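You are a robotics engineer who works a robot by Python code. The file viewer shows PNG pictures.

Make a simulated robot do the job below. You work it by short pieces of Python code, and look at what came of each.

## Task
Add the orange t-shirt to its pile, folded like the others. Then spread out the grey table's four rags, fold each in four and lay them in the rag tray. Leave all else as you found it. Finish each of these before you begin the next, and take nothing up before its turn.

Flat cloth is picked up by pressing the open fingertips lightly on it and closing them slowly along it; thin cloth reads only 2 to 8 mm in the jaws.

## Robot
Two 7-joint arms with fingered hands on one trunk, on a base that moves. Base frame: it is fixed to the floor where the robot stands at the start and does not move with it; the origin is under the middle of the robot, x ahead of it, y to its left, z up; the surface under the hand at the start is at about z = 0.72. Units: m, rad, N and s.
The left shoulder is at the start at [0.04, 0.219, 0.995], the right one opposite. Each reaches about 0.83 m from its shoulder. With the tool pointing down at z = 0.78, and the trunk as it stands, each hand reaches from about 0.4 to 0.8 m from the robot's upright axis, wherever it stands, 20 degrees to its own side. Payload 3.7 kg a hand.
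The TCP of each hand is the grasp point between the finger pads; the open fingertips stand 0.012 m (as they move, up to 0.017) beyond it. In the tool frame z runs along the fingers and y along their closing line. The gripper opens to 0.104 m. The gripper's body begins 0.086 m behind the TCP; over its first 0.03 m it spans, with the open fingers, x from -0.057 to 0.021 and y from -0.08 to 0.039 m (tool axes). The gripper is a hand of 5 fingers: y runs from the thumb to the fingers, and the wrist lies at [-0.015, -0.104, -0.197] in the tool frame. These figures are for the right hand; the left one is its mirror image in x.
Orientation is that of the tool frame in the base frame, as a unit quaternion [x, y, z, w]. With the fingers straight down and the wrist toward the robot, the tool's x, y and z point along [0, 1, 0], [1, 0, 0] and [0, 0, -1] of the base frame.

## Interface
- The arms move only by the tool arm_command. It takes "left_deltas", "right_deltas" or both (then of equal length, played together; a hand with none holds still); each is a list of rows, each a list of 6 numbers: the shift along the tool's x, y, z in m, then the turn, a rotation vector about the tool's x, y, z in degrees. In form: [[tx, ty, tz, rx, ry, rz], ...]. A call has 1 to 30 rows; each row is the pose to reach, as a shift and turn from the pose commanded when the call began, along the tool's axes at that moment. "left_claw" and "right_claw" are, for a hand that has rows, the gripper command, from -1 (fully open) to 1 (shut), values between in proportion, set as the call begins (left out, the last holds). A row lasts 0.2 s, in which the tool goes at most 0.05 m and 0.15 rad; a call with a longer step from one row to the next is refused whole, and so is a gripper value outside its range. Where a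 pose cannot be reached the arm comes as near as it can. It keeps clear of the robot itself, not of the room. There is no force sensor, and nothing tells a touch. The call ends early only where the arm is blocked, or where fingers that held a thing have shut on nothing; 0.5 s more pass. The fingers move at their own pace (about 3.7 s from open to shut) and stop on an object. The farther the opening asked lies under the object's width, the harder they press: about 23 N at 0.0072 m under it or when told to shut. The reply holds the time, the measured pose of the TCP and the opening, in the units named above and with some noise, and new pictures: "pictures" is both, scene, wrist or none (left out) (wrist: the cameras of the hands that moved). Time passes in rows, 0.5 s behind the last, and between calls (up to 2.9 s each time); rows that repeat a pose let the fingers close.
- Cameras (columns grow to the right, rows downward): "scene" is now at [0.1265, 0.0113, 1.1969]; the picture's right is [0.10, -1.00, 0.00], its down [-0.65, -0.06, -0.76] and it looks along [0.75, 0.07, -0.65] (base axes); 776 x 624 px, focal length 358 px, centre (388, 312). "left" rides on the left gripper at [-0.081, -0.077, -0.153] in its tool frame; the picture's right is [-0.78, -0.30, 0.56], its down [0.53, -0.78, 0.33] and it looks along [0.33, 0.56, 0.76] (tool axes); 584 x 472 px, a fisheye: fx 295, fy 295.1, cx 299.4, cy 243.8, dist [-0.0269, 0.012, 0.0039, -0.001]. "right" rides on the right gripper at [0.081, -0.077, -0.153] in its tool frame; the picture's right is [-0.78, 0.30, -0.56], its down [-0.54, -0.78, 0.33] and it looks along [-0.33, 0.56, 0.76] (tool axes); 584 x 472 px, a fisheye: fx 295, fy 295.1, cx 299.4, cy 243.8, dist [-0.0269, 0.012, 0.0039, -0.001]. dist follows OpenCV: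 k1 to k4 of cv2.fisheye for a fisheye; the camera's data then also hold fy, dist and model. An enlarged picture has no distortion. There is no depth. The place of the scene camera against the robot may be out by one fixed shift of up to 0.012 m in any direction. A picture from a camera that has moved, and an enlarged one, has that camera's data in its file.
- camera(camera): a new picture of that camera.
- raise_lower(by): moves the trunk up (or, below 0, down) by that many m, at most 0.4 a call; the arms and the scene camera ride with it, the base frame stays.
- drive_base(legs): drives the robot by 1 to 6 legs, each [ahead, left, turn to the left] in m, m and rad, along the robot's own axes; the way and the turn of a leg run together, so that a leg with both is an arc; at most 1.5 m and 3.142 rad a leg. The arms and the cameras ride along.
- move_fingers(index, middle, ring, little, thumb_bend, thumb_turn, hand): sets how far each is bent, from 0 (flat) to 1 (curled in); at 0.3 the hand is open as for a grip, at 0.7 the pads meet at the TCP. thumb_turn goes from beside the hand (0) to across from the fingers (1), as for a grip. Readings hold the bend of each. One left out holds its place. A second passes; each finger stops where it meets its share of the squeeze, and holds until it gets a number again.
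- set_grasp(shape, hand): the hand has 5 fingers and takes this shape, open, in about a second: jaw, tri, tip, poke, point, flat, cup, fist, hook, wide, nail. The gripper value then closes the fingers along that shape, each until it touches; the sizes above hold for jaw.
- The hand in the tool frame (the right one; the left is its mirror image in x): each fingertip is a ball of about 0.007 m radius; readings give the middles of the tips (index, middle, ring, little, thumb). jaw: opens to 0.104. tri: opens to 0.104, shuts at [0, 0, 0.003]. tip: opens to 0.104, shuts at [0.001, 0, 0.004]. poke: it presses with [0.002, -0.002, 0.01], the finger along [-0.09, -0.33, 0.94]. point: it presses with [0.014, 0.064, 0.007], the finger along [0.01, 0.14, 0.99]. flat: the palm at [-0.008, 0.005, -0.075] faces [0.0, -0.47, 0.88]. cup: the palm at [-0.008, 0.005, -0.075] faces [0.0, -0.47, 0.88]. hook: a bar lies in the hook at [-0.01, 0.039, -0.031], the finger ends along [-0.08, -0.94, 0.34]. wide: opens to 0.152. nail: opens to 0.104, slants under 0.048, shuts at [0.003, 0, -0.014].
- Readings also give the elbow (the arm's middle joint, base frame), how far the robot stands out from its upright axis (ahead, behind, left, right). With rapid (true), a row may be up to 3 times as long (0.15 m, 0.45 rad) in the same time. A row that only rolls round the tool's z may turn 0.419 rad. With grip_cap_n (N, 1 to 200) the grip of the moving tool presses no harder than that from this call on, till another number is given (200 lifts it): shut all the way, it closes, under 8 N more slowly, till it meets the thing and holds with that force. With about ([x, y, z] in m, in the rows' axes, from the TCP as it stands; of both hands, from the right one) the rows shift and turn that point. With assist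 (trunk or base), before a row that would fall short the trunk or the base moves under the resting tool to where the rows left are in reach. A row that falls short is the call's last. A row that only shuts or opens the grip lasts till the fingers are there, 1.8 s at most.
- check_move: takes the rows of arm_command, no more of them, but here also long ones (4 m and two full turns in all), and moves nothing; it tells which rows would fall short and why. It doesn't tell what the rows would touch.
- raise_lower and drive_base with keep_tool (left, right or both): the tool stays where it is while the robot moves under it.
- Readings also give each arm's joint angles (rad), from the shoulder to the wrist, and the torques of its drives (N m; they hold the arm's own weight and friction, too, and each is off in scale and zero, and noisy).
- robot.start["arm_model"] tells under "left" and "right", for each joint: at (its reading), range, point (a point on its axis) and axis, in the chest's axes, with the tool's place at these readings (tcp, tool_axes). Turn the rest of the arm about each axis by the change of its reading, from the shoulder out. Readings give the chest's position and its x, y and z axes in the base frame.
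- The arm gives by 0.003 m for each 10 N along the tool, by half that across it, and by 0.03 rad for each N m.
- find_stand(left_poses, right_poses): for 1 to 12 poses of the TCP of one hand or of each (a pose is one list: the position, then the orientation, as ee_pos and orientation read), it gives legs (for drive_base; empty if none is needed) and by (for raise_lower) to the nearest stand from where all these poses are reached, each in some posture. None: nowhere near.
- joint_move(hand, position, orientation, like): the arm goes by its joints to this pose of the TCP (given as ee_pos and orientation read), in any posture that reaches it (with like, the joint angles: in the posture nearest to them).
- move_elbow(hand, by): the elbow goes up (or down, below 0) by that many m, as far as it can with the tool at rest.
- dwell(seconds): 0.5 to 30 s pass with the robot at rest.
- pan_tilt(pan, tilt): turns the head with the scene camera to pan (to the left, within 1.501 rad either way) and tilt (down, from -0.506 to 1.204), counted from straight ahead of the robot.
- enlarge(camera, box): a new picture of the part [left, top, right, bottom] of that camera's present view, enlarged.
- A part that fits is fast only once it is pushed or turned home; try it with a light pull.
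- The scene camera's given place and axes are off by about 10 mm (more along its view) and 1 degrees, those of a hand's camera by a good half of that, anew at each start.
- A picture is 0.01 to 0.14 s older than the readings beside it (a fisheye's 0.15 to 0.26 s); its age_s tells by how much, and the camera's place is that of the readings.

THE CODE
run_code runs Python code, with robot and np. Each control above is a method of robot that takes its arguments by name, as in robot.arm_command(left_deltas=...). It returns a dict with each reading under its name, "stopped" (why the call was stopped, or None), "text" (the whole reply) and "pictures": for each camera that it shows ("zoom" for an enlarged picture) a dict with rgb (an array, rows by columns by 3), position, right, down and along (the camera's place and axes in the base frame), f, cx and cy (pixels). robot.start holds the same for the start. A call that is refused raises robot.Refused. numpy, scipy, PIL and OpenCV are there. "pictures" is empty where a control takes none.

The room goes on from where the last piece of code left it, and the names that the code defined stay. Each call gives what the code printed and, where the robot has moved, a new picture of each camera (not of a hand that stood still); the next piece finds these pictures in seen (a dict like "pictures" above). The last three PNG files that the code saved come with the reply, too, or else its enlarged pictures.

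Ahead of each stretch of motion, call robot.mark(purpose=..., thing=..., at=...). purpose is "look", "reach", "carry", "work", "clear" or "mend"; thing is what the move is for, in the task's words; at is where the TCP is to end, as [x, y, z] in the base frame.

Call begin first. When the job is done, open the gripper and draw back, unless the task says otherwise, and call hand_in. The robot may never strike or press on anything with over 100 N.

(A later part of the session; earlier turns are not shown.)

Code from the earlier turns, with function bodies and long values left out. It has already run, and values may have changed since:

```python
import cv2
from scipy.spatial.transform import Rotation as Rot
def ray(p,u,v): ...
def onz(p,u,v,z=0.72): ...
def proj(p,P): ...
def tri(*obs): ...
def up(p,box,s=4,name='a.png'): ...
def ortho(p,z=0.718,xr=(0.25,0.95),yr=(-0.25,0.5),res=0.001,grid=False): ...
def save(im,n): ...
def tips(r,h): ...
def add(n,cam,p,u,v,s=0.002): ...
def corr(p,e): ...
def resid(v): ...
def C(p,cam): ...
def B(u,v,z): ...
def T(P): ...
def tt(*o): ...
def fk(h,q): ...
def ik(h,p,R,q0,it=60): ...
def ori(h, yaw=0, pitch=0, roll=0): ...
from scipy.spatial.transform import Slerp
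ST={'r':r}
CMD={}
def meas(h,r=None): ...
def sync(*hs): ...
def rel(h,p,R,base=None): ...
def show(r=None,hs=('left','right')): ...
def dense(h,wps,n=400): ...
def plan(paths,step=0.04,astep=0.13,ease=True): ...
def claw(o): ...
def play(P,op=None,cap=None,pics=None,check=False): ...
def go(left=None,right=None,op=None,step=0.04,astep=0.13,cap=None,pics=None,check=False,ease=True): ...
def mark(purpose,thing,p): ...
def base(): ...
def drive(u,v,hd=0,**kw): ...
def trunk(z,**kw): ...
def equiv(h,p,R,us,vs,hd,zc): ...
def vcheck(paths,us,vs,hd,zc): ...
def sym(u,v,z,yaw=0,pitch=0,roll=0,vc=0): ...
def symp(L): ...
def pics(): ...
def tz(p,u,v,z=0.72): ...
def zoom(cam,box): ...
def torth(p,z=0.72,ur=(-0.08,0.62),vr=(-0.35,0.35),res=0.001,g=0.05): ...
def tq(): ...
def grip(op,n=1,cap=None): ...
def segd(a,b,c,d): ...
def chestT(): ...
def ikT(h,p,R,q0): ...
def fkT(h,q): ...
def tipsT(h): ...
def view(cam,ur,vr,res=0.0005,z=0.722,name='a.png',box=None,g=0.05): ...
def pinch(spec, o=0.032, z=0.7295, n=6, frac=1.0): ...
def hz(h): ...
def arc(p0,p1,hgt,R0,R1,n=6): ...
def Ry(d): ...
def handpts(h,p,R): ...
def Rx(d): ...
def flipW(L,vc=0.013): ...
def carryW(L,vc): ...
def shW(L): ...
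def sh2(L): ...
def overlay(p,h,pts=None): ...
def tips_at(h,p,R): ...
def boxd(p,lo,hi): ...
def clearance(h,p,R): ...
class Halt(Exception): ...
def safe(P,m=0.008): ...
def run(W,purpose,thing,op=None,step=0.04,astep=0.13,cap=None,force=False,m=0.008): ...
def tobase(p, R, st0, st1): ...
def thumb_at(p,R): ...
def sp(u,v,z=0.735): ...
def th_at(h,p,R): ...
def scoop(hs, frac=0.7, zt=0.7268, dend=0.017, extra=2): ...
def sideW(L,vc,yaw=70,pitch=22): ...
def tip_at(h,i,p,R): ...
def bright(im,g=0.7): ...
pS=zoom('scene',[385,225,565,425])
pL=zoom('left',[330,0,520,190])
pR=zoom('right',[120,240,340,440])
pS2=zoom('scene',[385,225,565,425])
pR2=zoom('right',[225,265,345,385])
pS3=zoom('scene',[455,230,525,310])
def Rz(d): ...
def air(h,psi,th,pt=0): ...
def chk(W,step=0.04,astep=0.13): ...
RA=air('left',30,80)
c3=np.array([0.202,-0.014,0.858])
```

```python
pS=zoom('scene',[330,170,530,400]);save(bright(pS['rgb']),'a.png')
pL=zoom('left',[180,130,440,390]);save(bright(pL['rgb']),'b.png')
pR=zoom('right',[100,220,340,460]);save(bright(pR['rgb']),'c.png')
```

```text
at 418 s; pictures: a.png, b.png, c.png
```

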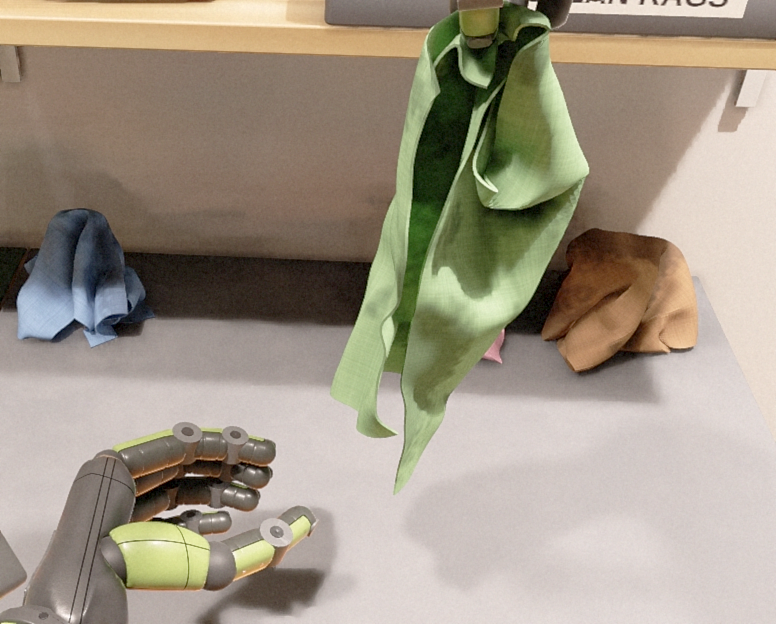

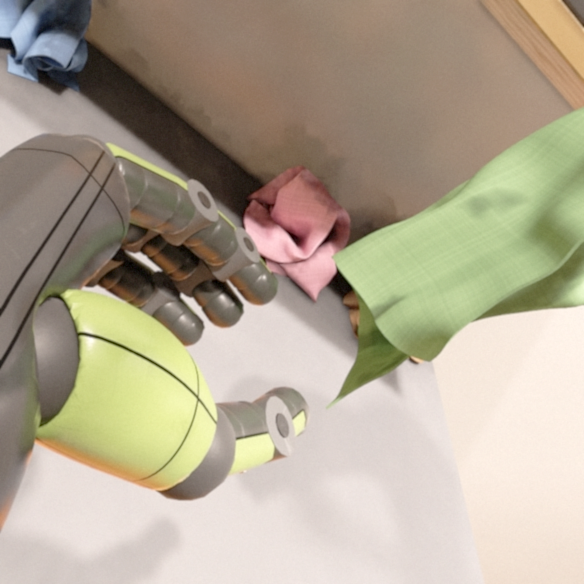

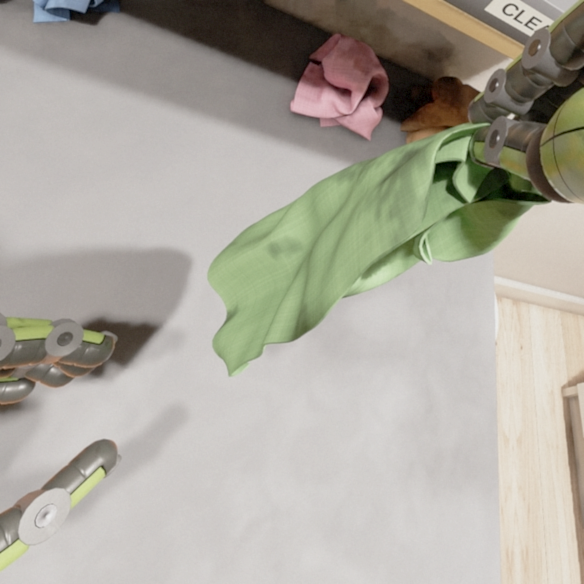

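```python
c3=tt((pS,396,493),(pL,329,406));print('c3',c3)
print('c2',tt((pS,396,434),(pR,230,376)),tt((pS,396,434),(pL,432,360)))
print('bulge',tt((pS,331,393),(pL,334,257),(pR,208,275)))
print('edge R',tt((pS,444,415),(pL,392,372)), 'edge L',tt((pS,404,420),(pL,357,350)),tt((pS,403,380),(pL,360,305)))
```

```text
c3 (array([ 0.1982, -0.0145,  0.8397]), array([0.0003, 0.0003]))
c2 (array([ 0.1824, -0.0073,  0.8982]), array([0.0017, 0.0017])) (array([ 0.1829, -0.0089,  0.8984]), array([0.0001, 0.0001]))
bulge (array([0.2325, 0.0226, 0.881 ]), array([0.0014, 0.0021, 0.0032]))
edge R (array([ 0.2329, -0.0419,  0.8597]), array([0.0065, 0.0065])) edge L (array([ 0.2329, -0.0197,  0.856 ]), array([0.0053, 0.0053])) (array([ 0.2646, -0.0202,  0.8593]), array([0.0052, 0.0052]))
at 418 s; pictures: none, as the robot has not moved
```

```python
RA=air('left',30,85);g=np.array([0.208,-0.024,0.860])
rr=run({'left':[(g-RA[:,2]*0.05-[0,0,0.004],RA),(g,RA)]},'reach','green rag',step=0.025)
pS=zoom('scene',[380,280,500,400]);save(bright(pS['rgb']),'a.png')
pL=zoom('left',[220,200,400,380]);save(bright(pL['rgb']),'b.png')
pR=zoom('right',[100,320,240,460]);save(bright(pR['rgb']),'c.png')
```

```text
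at 420 s; pictures: scene, left, a.png, b.png, c.png
```

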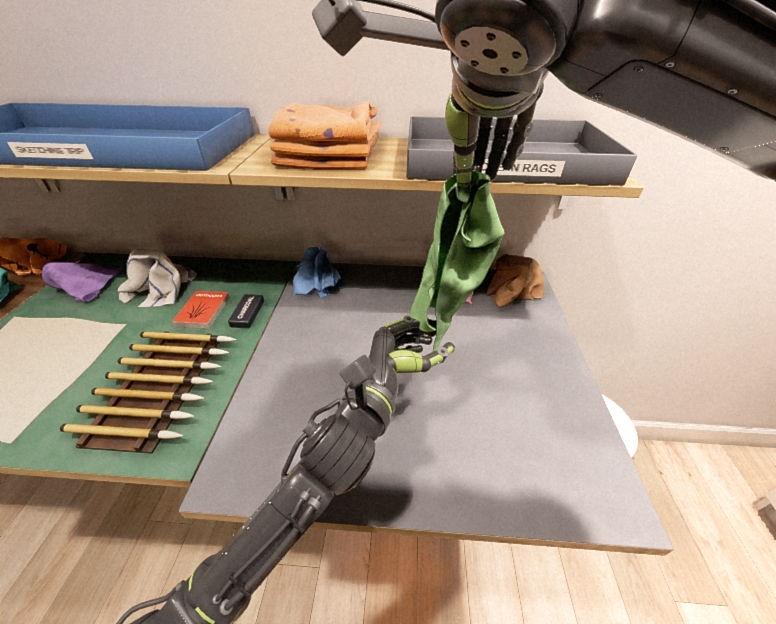

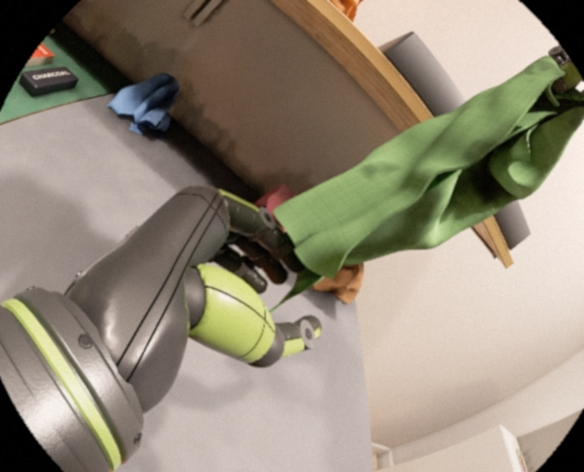

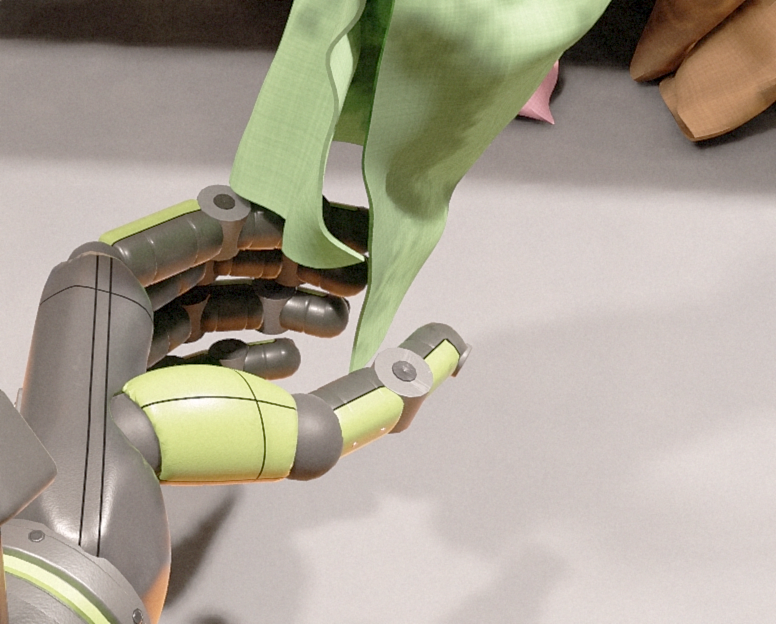

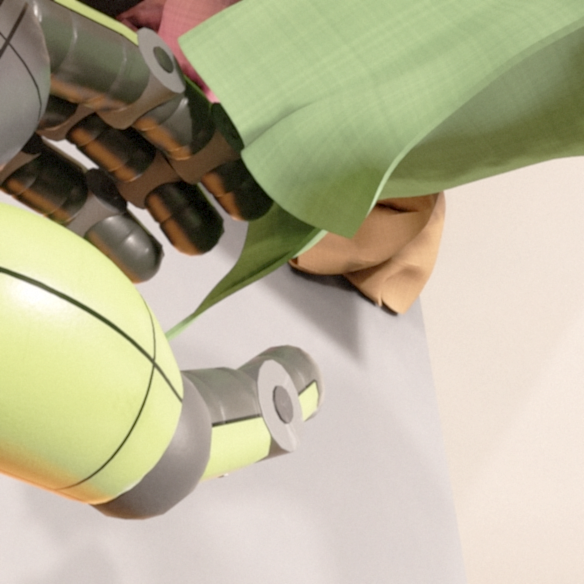

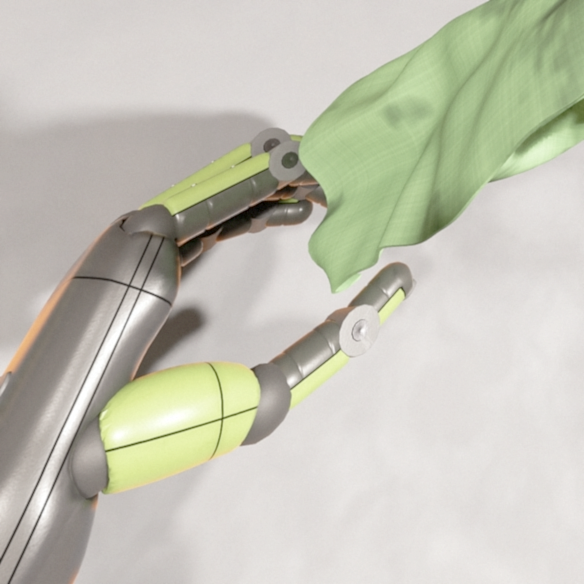

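```python
p,R=CMD['left']
mark('work','green rag',p+[0.002,0,0.004])
rr=play({'left':[(p+[0.002,-0.001,0.004],R)]*6},{'left':0},cap=10)
print(rr['left_fingertips'],rr['left_opening'])
pS=zoom('scene',[380,280,500,400]);save(bright(pS['rgb']),'a.png')
pL=zoom('left',[220,200,400,380]);save(bright(pL['rgb']),'b.png')
```

```text
[[-0.0059, 0.0029, 0.004], [0.0108, 0.0022, 0.0059], [0.0278, -0.0006, 0.0002], [0.0437, 0.002, -0.0127], [-0.0003, -0.0099, 0.0032]] 0.0
at 422 s; pictures: scene, left, a.png, b.png
```

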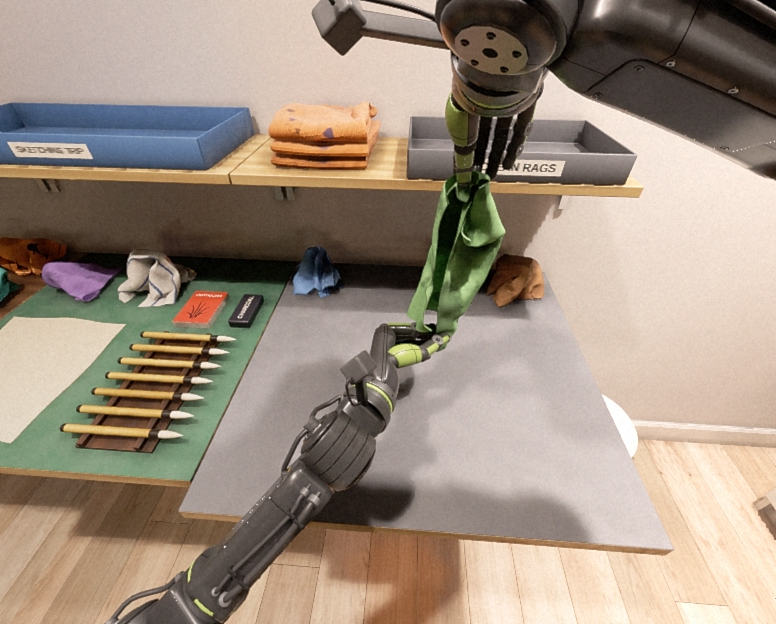

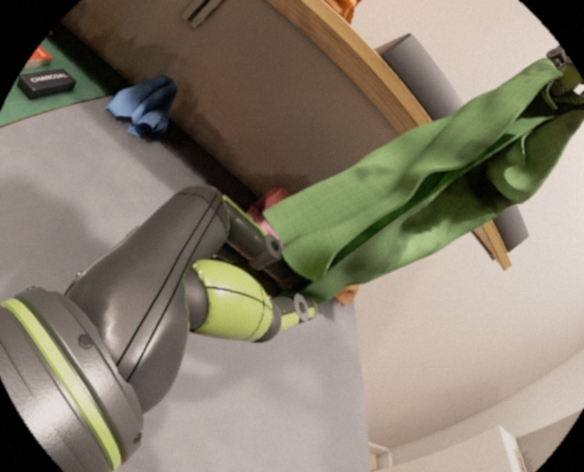

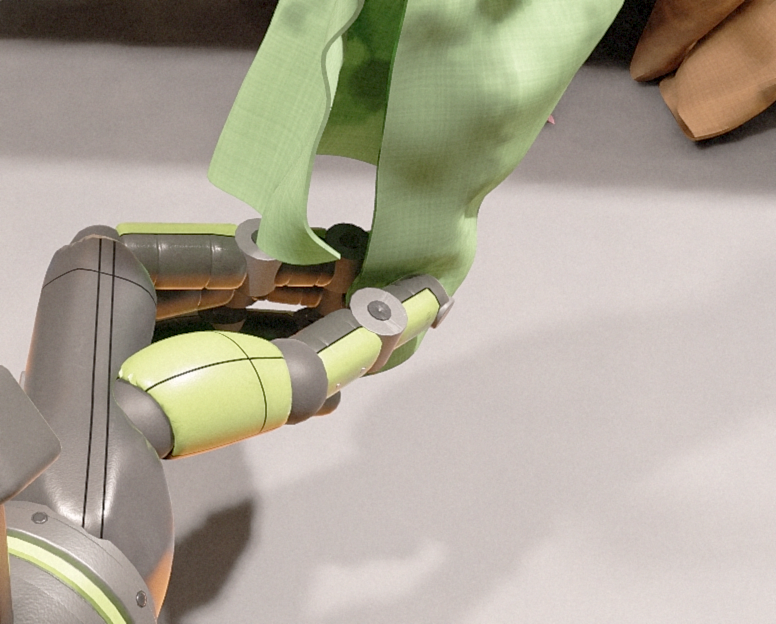

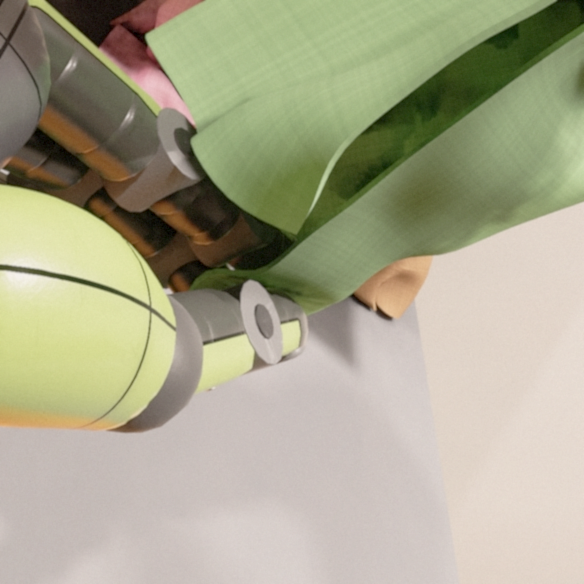

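```python
W={'left':[((0.21,0.04,0.92),air('left',20,65,3)),((0.21,0.07,1.0),air('left',8,42,8)),((0.21,0.055,1.07),air('left',0,25,12))],
   'right':[((0.225,-0.08,1.07),air('right',8,18,16)),((0.215,-0.125,1.0),air('right',8,42,9)),((0.21,-0.085,0.925),air('right',10,66,3))]}
rr=run(W,'work','green rag',step=0.035)
print(rr['left_fingertips'],rr['right_fingertips']);show()
pS=zoom('scene',[300,150,560,400]);save(bright(pS['rgb']),'a.png')
```

```text
[[-0.0065, 0.002, 0.0043], [0.0103, 0.0001, 0.0046], [0.0285, -0.0014, 0.0004], [0.0437, 0.002, -0.0127], [0.0, -0.0081, 0.0039]] [[0.0078, 0.0049, 0.0053], [-0.0106, 0.0042, 0.0038], [-0.028, -0.0011, 0.0001], [-0.0432, 0.002, -0.012], [-0.0004, -0.0057, 0.0045]]
left p [0.2089 0.0547 1.0696] err [-1.1 -0.3 -0.4] ang 0.1 open 0.0 q [1.491, 0.398, -0.731, 1.918, 0.92, -1.803, 1.316] elb [0.048  0.3469 1.0099]
right p [ 0.2105 -0.0851  0.9257] err [ 0.5 -0.1  0.7] ang 0.3 open 0.0 q [1.011, 1.086, -1.012, 2.173, 0.799, -0.602, 1.908] elb [-0.1083 -0.4744  0.9422]
t 427.2 stopped None chest [-0.2887  0.0164  1.0187]
at 427 s; pictures: scene, right, left, a.png
```

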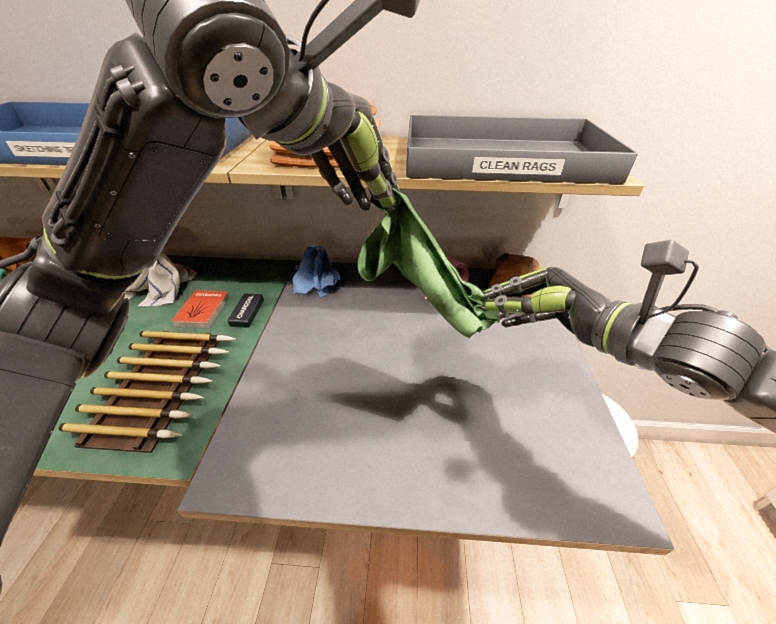

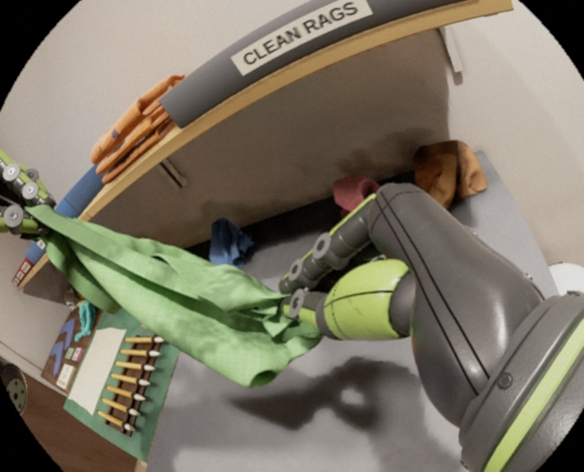

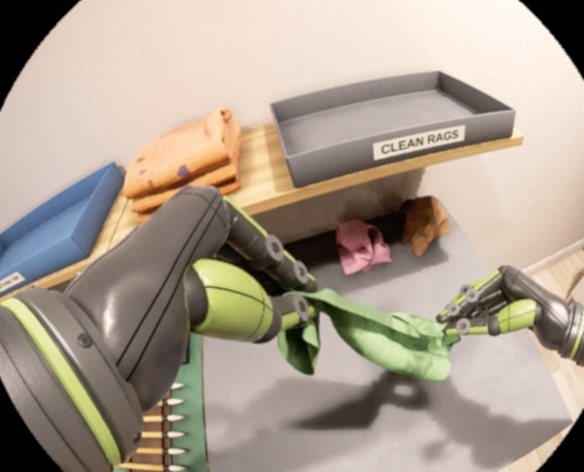

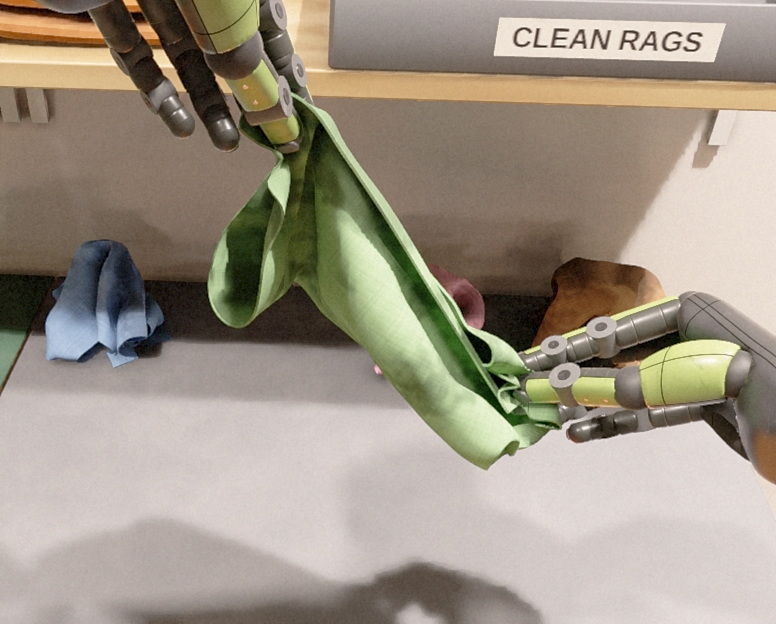

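```python
p,R=CMD['right'];R2=air('right',12,78,0)
sl=Slerp([0,1],Rot.from_matrix([R,R2]))
P={'right':[(p+np.array([0,-0.045,-0.03])*f,sl(f).as_matrix()) for f in (0,0.02,0.08,0.25,0.55,0.85,1)]}
mark('clear','green rag',P['right'][-1][0])
rr=play(P,{'right':0.03})
```

```text
at 430 s; pictures: scene, right
```

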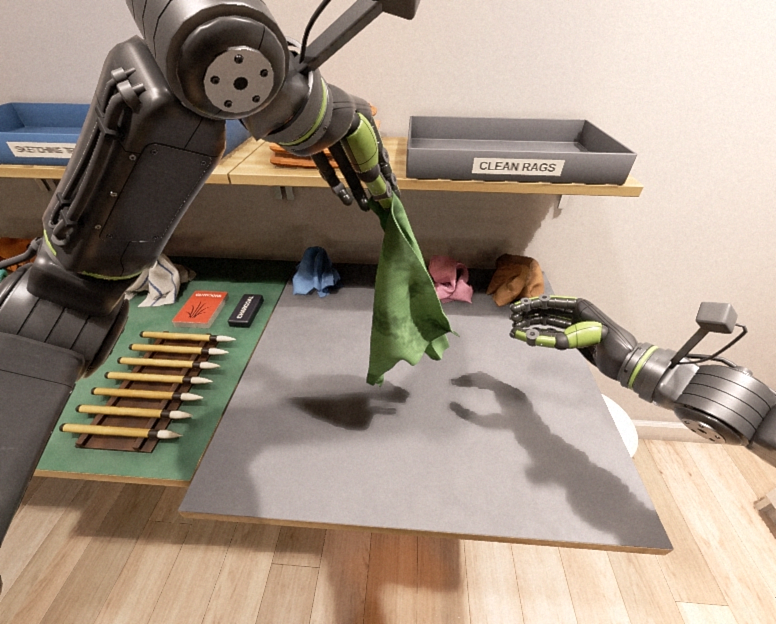

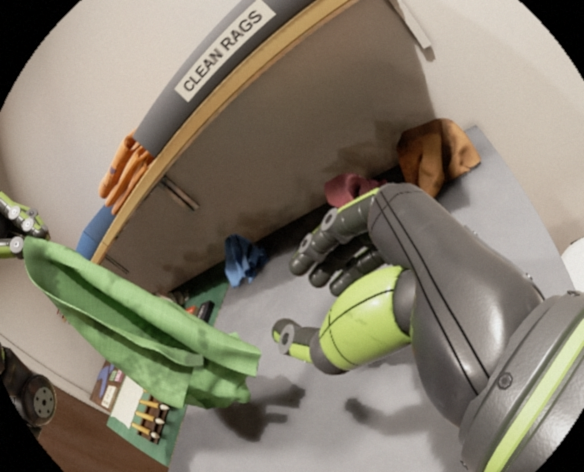

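```python
pS=zoom('scene',[290,170,510,430]);save(bright(pS['rgb']),'a.png')
pL=zoom('left',[230,250,450,470]);save(bright(pL['rgb']),'b.png')
pR=C(robot.camera(camera='right')['pictures']['right'],'right');save(bright(pR['rgb']),'c.png')
```

```text
at 433 s; pictures: a.png, b.png, c.png
```

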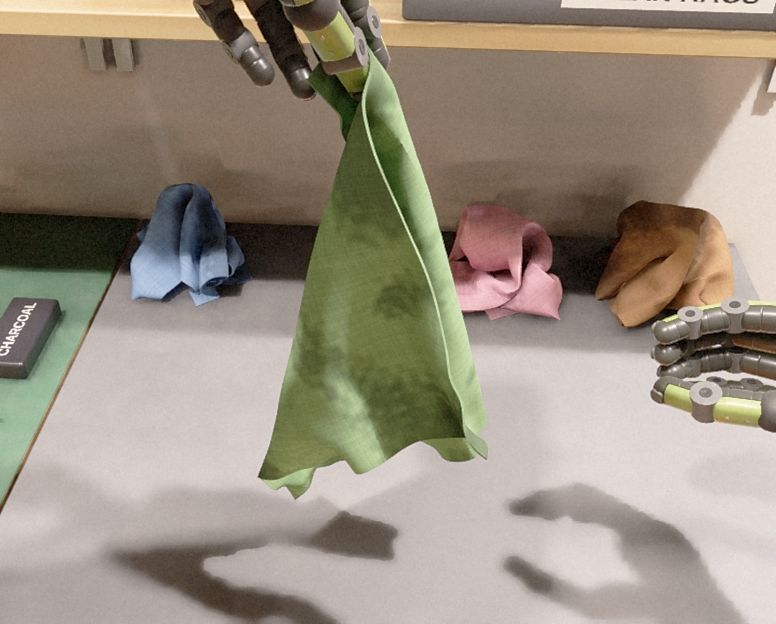

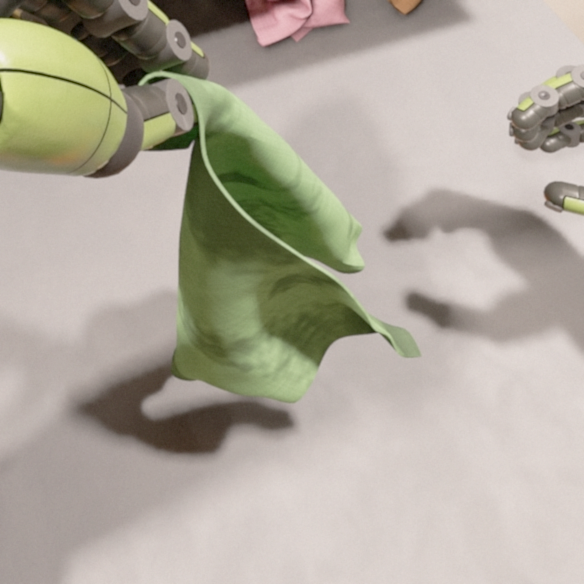

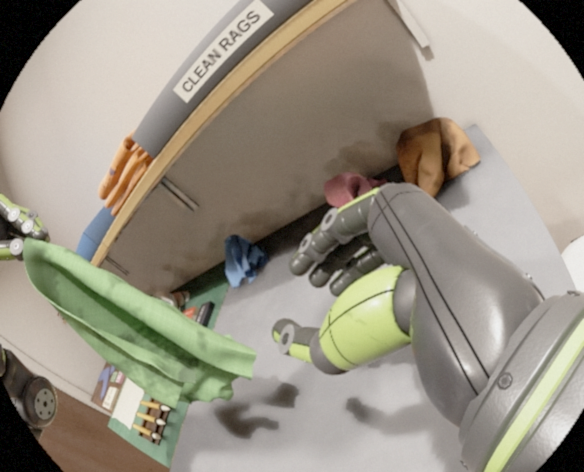

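```python
pR=zoom('right',[120,290,290,430]);save(bright(pR['rgb']),'c.png')
print('corner',tt((pS,487,458),(pL,421,355)))
print('kink',tt((pS,466,428),(pL,371,318)))
print('edge mid',tt((pS,430,290),(pL,270,238)))
print('bottom edge pts',tt((pS,420,441),(pL,330,345)),tt((pS,358,474),(pL,297,401)),tt((pS,259,476),(pL,173,365)))
print('far flap',tt((pS,486,428),(pL,362,268)))
q=tt((pS,487,458),(pL,421,355))[0];print(proj(pR,np.array([B(*q)])),np.linalg.norm(q-CMD['left'][0]))
```

```text
corner (array([ 0.1391, -0.0192,  0.8849]), array([0.0012, 0.0012]))
kink (array([ 0.1591, -0.0053,  0.8858]), array([0.0044, 0.0044]))
edge mid (array([0.1858, 0.0264, 0.9604]), array([0.0119, 0.0119]))
bottom edge pts (array([0.1529, 0.0195, 0.8804]), array([0.0043, 0.0043])) (array([0.1346, 0.0483, 0.8715]), array([0.0003, 0.0003])) (array([0.1715, 0.1162, 0.8227]), array([0.0049, 0.0049]))
far flap (array([ 0.1902, -0.0176,  0.8545]), array([0.0075, 0.0075]))
[[295.0143 402.6932]] 0.2116757343139903
at 436 s; pictures: c.png
```

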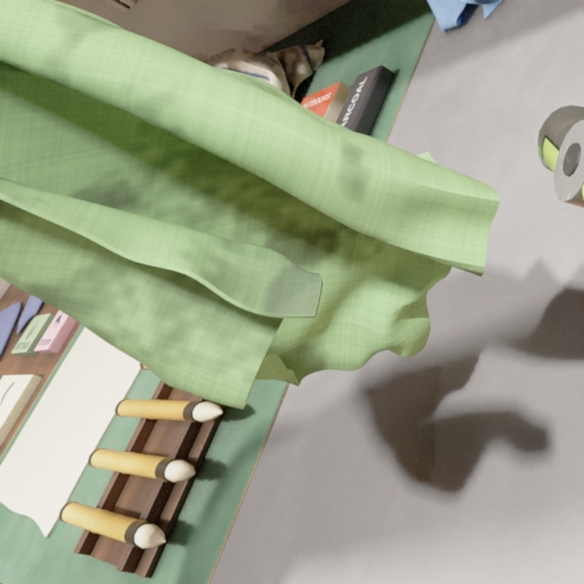

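```python
pS=zoom('scene',[360,290,480,400]);save(bright(pS['rgb']),'a.png')
pL=zoom('left',[270,300,420,450]);save(bright(pL['rgb']),'b.png')
pR=zoom('right',[120,290,290,430]);save(bright(pR['rgb']),'c.png')
```

```text
at 438 s; pictures: a.png, b.png, c.png
```

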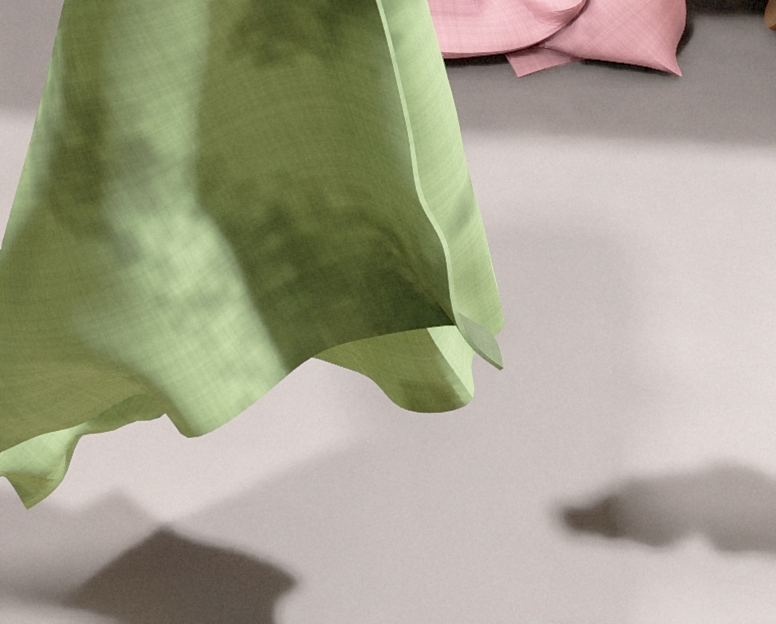

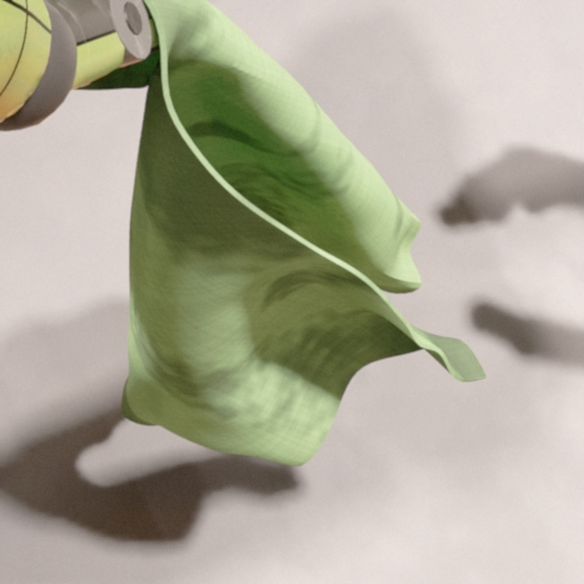

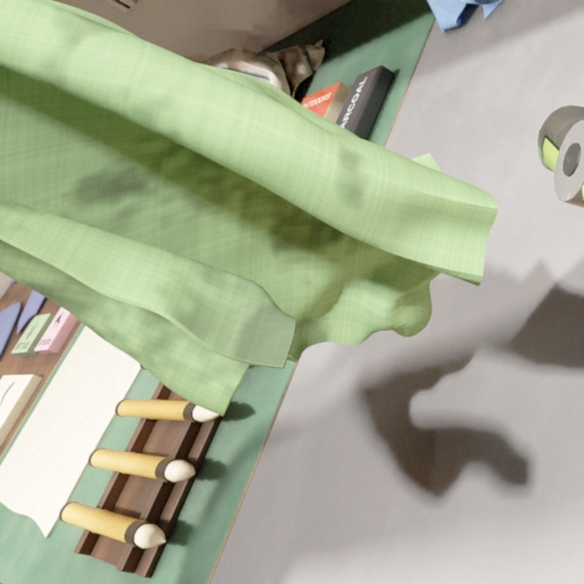

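```python
print('corner',tt((pS,503,369),(pL,486,378),(pR,285,367)))
print('kink on side edge',tt((pS,457,318),(pL,412,325),(pR,215,350)))
print('bottom',tt((pL,460,381),(pR,295,320)))
print('bottom2',tt((pS,190,436),(pL,300,464),(pR,222,415)))
ims=[]
for i in range(4):
    ims.append(cv2.resize(zoom('left',[310,320,420,430])['rgb'],(290,290)))
save(bright(np.hstack(ims)),'b.png')
```

```text
corner (array([ 0.1448, -0.0179,  0.8905]), array([0.0012, 0.0013, 0.0015]))
kink on side edge (array([ 0.1523, -0.0025,  0.9035]), array([0.0068, 0.0094, 0.0056]))
bottom (array([ 0.152 , -0.0096,  0.8891]), array([0.007, 0.007]))
bottom2 (array([0.1366, 0.0512, 0.8713]), array([0.0007, 0.0009, 0.0015]))
at 438 s; pictures: b.png
```

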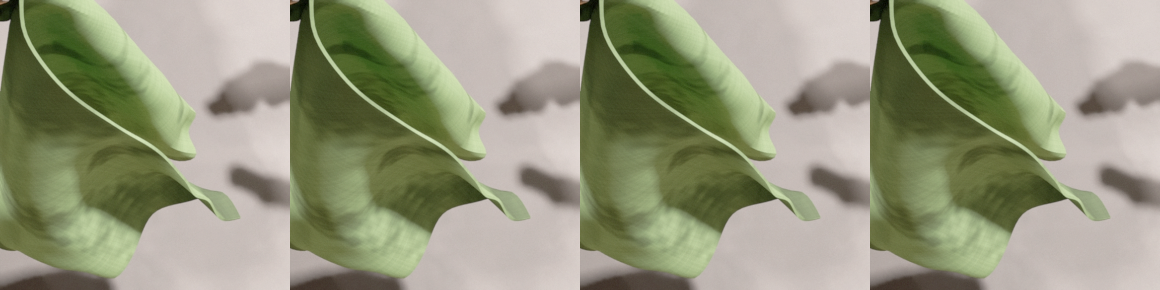

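```python
print('far1',tt((pL,418,287),(pR,482,283)),tt((pL,418,287),(pR,482,283),(pS,468,402)))
print('far2',tt((pL,420,220),(pR,497,203)),tt((pL,420,220),(pR,497,203),(pS,503,328)))
RA=air('right',10,80);g=np.array([0.154,0.008,0.906])
for d in (0.06,0):
    q=g-RA[:,2]*d
    print(q+np.array(ST['r']['right_fingertips'])@RA.T)
chk({'right':[(g-RA[:,2]*0.07,RA),(g,RA)]})
```

```text
far1 (array([ 0.1882, -0.0151,  0.8288]), array([0.0007, 0.0007])) (array([ 0.1879, -0.0163,  0.8299]), array([0.0016, 0.0005, 0.0013]))
far2 (array([ 0.2111, -0.0255,  0.839 ]), array([0.0016, 0.0016])) (array([ 0.2106, -0.026 ,  0.8379]), array([0.001 , 0.0025, 0.002 ]))
[[ 0.1664 -0.0499  0.9222]
 [ 0.1665 -0.0519  0.9051]
 [ 0.165  -0.058   0.8897]
 [ 0.1654 -0.0737  0.8762]
 [ 0.1212 -0.0432  0.9158]]
[[ 0.1767  0.0083  0.9117]
 [ 0.1767  0.0063  0.8946]
 [ 0.1753  0.0002  0.8793]
 [ 0.1756 -0.0155  0.8658]
 [ 0.1315  0.015   0.9054]]
5 True every row is in reach | right
at 438 s; pictures: scene
```

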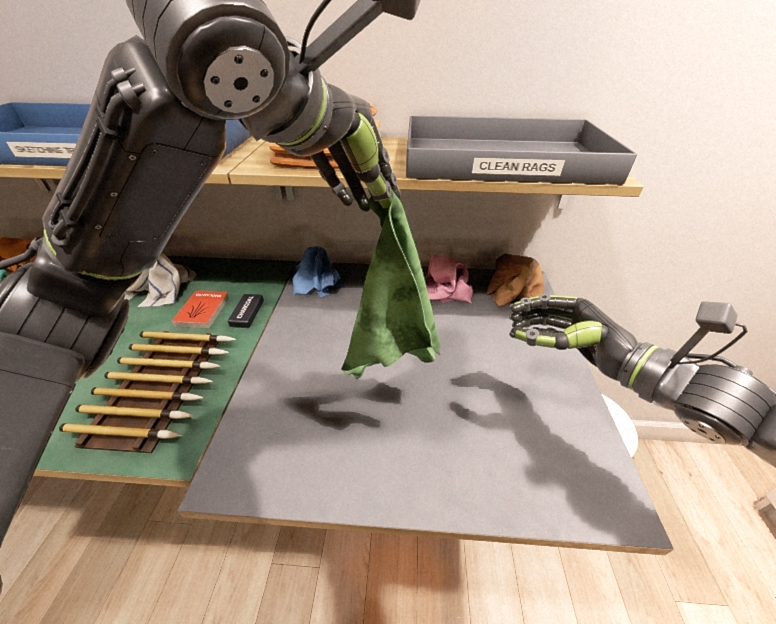

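```python
g=np.array([0.153,0.006,0.906])
rr=run({'right':[(g-RA[:,2]*0.075,RA),(g,RA)]},'reach','green rag',step=0.03)
pS=zoom('scene',[370,290,490,400]);save(bright(pS['rgb']),'a.png')
pL=zoom('left',[290,300,440,450]);save(bright(pL['rgb']),'b.png')
pR=zoom('right',[200,220,360,380]);save(bright(pR['rgb']),'c.png')
```

```text
at 441 s; pictures: scene, right, a.png, b.png, c.png
```

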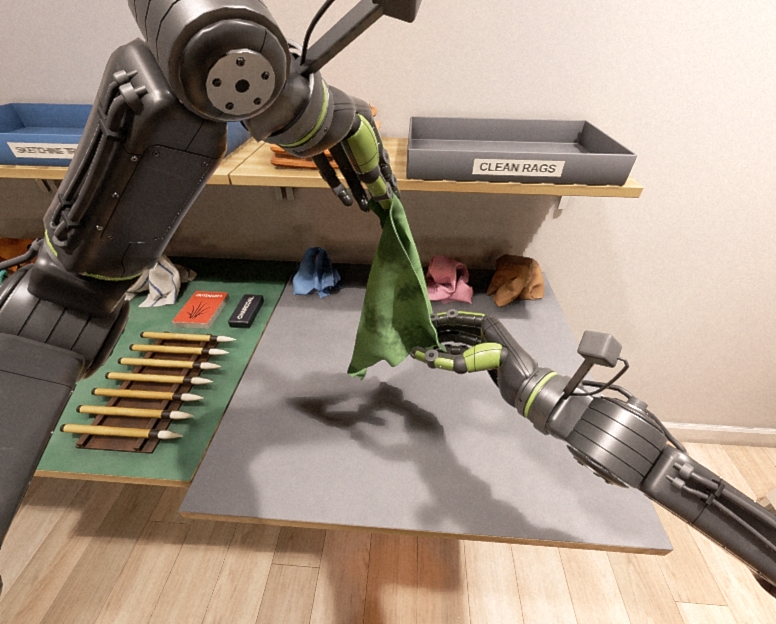

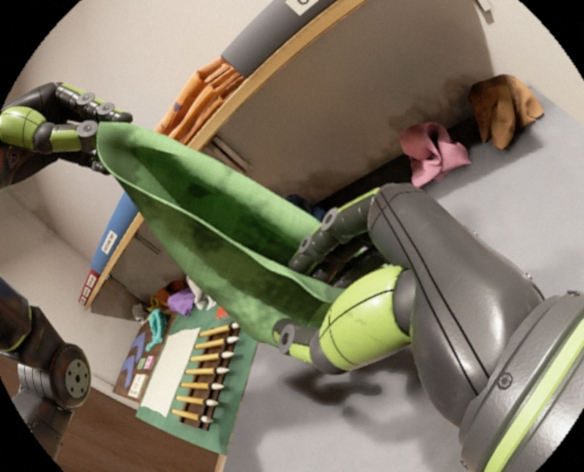

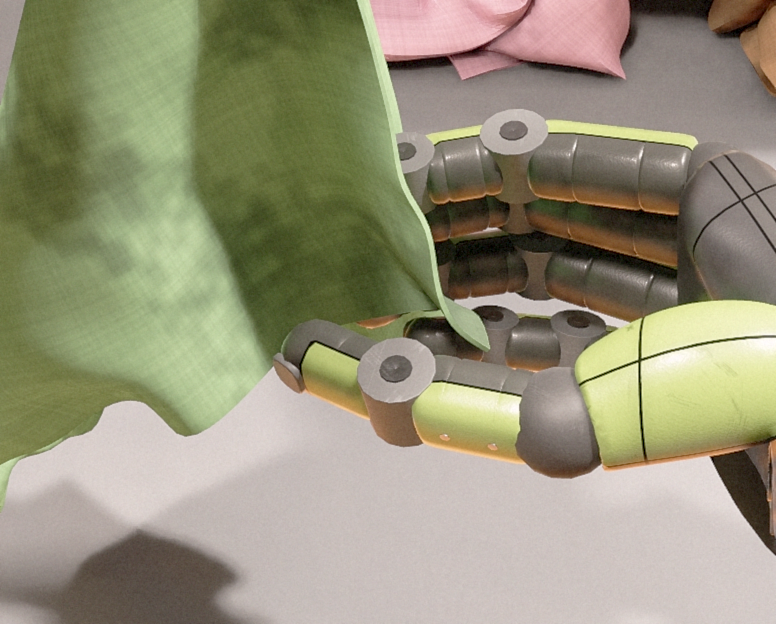

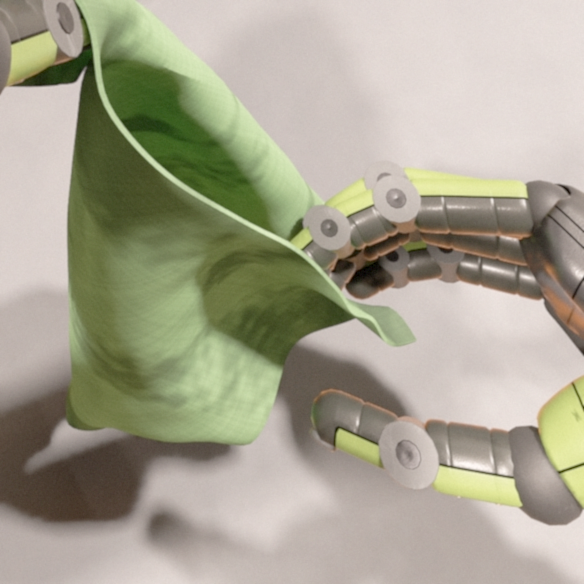

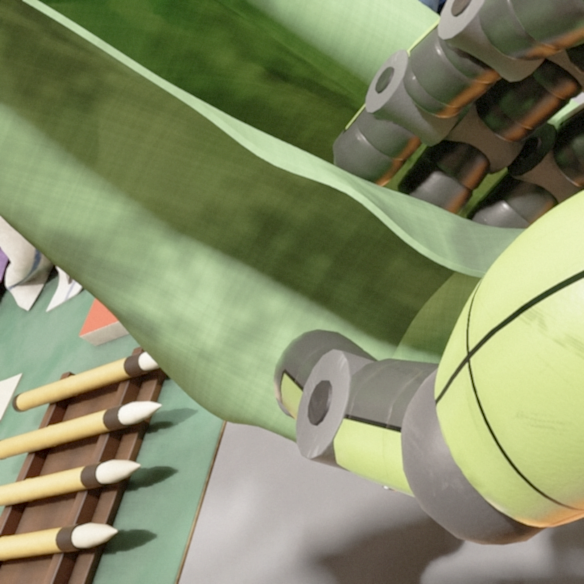

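```python
p,R=CMD['right']
mark('work','green rag',p)
rr=play({'right':[(p+[0.003,0,0.001],R)]*6},{'right':0},cap=10)
print(rr['right_fingertips'])
def both(L,vc=0.0):
    # rows: u, half spacing, z, psi, theta, pitch
    return {h:[((u,vc+s*v,z),air(h,ps,th,pt)) for u,v,z,ps,th,pt in L] for h,s in(('left',1),('right',-1))}
VC=0.01
W={'left':[((0.19,0.075,1.06),air('left',-3,25,12)),((0.165,VC+0.088,1.03),air('left',-8,22,10)),((0.15,VC+0.09,1.0),air('left',-10,20,10))],
   'right':[((0.152,-0.035,0.93),air('right',4,62,3)),((0.15,VC-0.078,0.975),air('right',-5,36,8)),((0.15,VC-0.09,1.0),air('right',-10,20,10))]}
for a,b in zip(W['left'],W['right']): print(np.linalg.norm(np.array(a[0])-b[0]))
print(np.linalg.norm(CMD['left'][0]-CMD['right'][0]))
chk(W)
save(bright(zoom('left',[290,300,440,450])['rgb']),'b.png')
```

```text
[[0.0055, 0.0033, 0.0044], [-0.0107, 0.0012, 0.0045], [-0.0266, 0.0006, 0.0004], [-0.0435, 0.0016, -0.0127], [-0.0002, -0.0115, 0.0046]]
0.1744820907715173
0.17551638100188827
0.18
0.17856651421809167
9 True every row is in reach | left
at 443 s; pictures: scene, right, b.png
```

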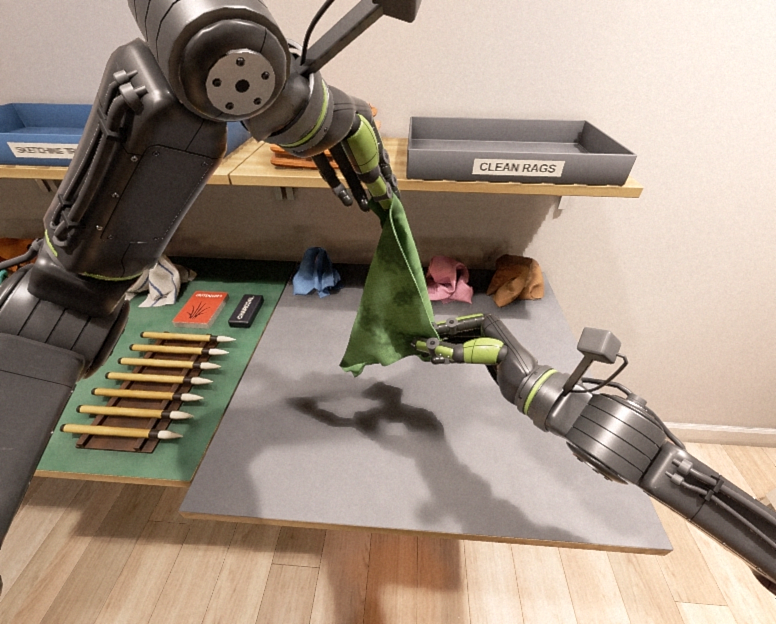

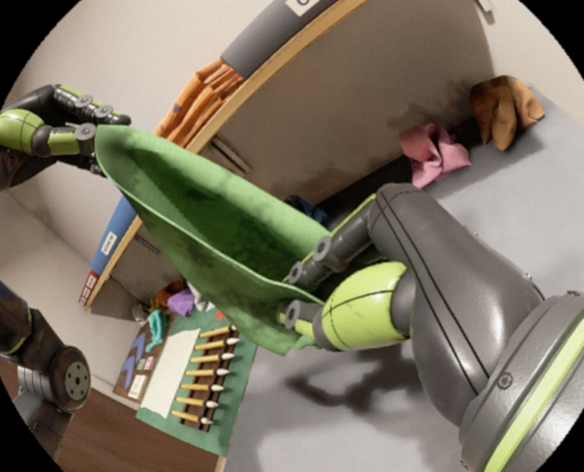

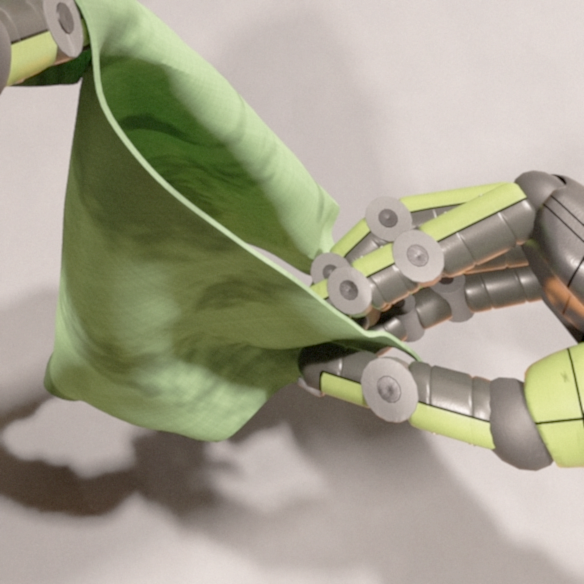

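```python
rr=run(W,'work','green rag',step=0.03)
print(rr['left_fingertips'],rr['right_fingertips']);show()
pS=zoom('scene',[250,220,570,470]);save(bright(pS['rgb']),'a.png')
```

```text
[[-0.0065, 0.002, 0.0043], [0.0103, 0.0001, 0.0046], [0.0285, -0.0014, 0.0004], [0.0437, 0.002, -0.0127], [0.0, -0.0081, 0.0039]] [[0.008, 0.003, 0.0035], [-0.0107, 0.0012, 0.0045], [-0.0266, 0.0006, 0.0004], [-0.0435, 0.0016, -0.0127], [0.0, -0.0089, 0.0033]]
left p [0.1497 0.1006 1.    ] err [-0.3  0.6  0. ] ang 0.3 open 0.0 q [1.321, 0.668, -0.707, 2.208, 1.112, -1.684, 1.22] elb [0.003  0.4225 0.9731]
right p [ 0.1495 -0.0803  0.9999] err [-0.5 -0.3 -0.1] ang 0.2 open 0.0 q [1.546, 0.862, -0.993, 2.21, 1.241, -1.438, 1.283] elb [-0.0323 -0.4327  1.027 ]
t 447.0 stopped None chest [-0.2888  0.0172  1.0208]
at 447 s; pictures: scene, right, left, a.png
```

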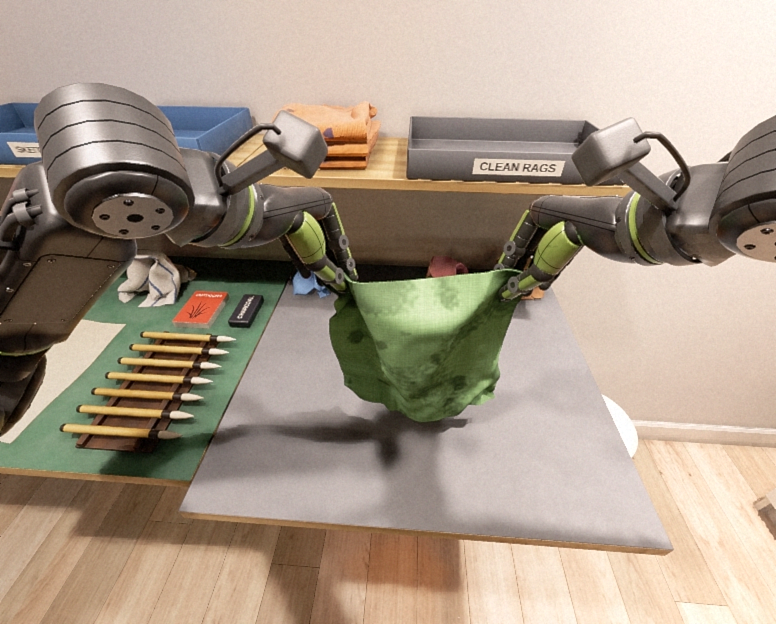

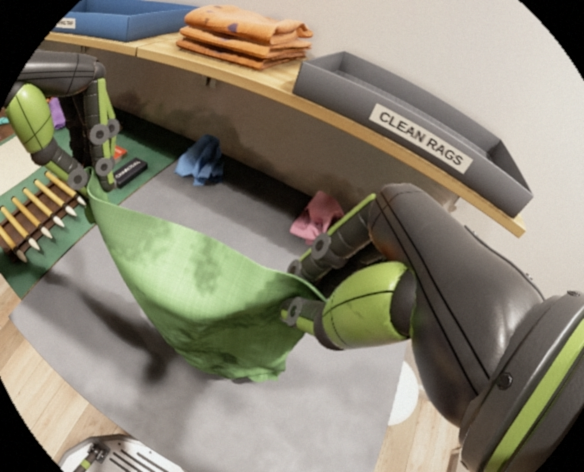

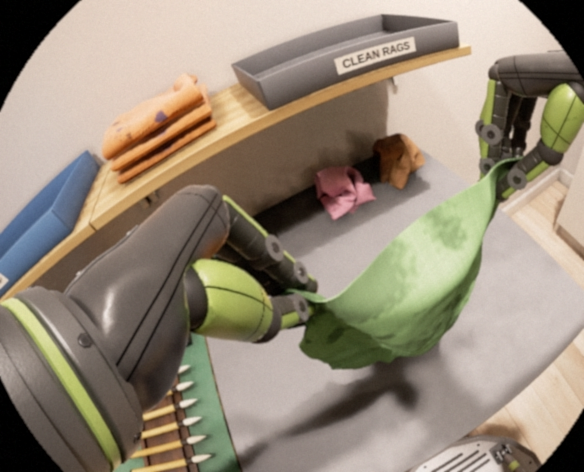

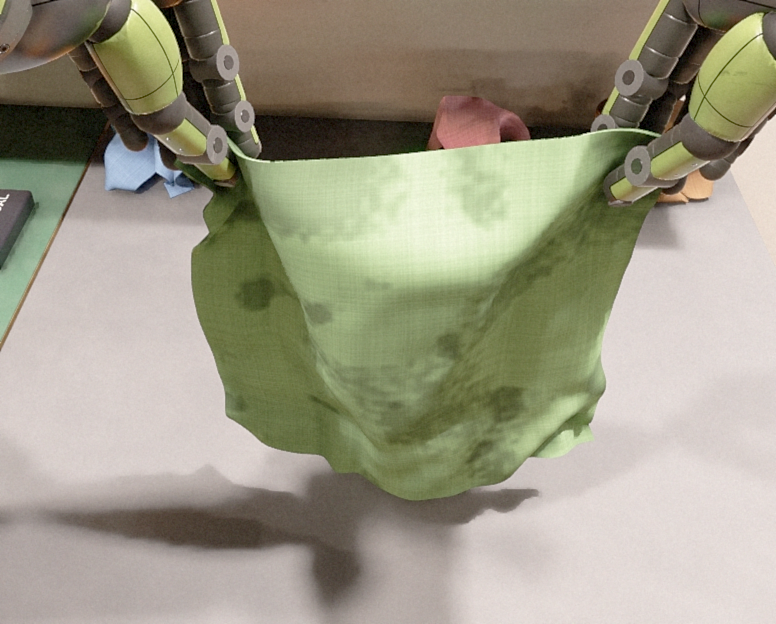

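```python
Pc={c:C(seen[c],c) for c in seen}
print('Lb',tt((pS,227,415),(Pc['right'],181,358)),'Rb',tt((pS,593,437),(Pc['right'],279,377)))
L=[(0.118,.093,0.975,-10,19,10),(0.125,.094,0.94,-10,18,10),(0.19,.094,0.885,-10,16,8),(0.27,.094,0.82,-10,14,7),(0.34,.094,0.765,-10,10,7),(0.378,.094,0.741,-10,8,5)]
W=both(L,VC);chk(W,0.03)
rr=run(W,'work','green rag',step=0.03)
show()
view('scene',(0.05,0.45),(-0.19,0.21),res=0.0006,z=0.721,name='a.png')
```

```text
Lb (array([0.1208, 0.0524, 0.8311]), array([0.0549, 0.0549])) Rb (array([ 0.1734, -0.1146,  0.774 ]), array([0.0003, 0.0003]))
14 True every row is in reach | left 
left p [0.3787 0.1039 0.7417] err [ 0.7 -0.1  0.7] ang 0.2 open 0.0 q [1.112, 0.367, -1.042, 1.194, 0.763, -1.018, 0.613] elb [0.0254 0.3334 0.8971]
right p [ 0.3787 -0.0841  0.7413] err [ 0.7 -0.1  0.3] ang 0.4 open 0.0 q [1.257, 0.452, -1.332, 1.203, 0.935, -0.876, 0.723] elb [ 0.0301 -0.3237  0.9361]
t 452.9 stopped None chest [-0.2874  0.0171  1.0213]
at 453 s; pictures: scene, right, left, a.png
```

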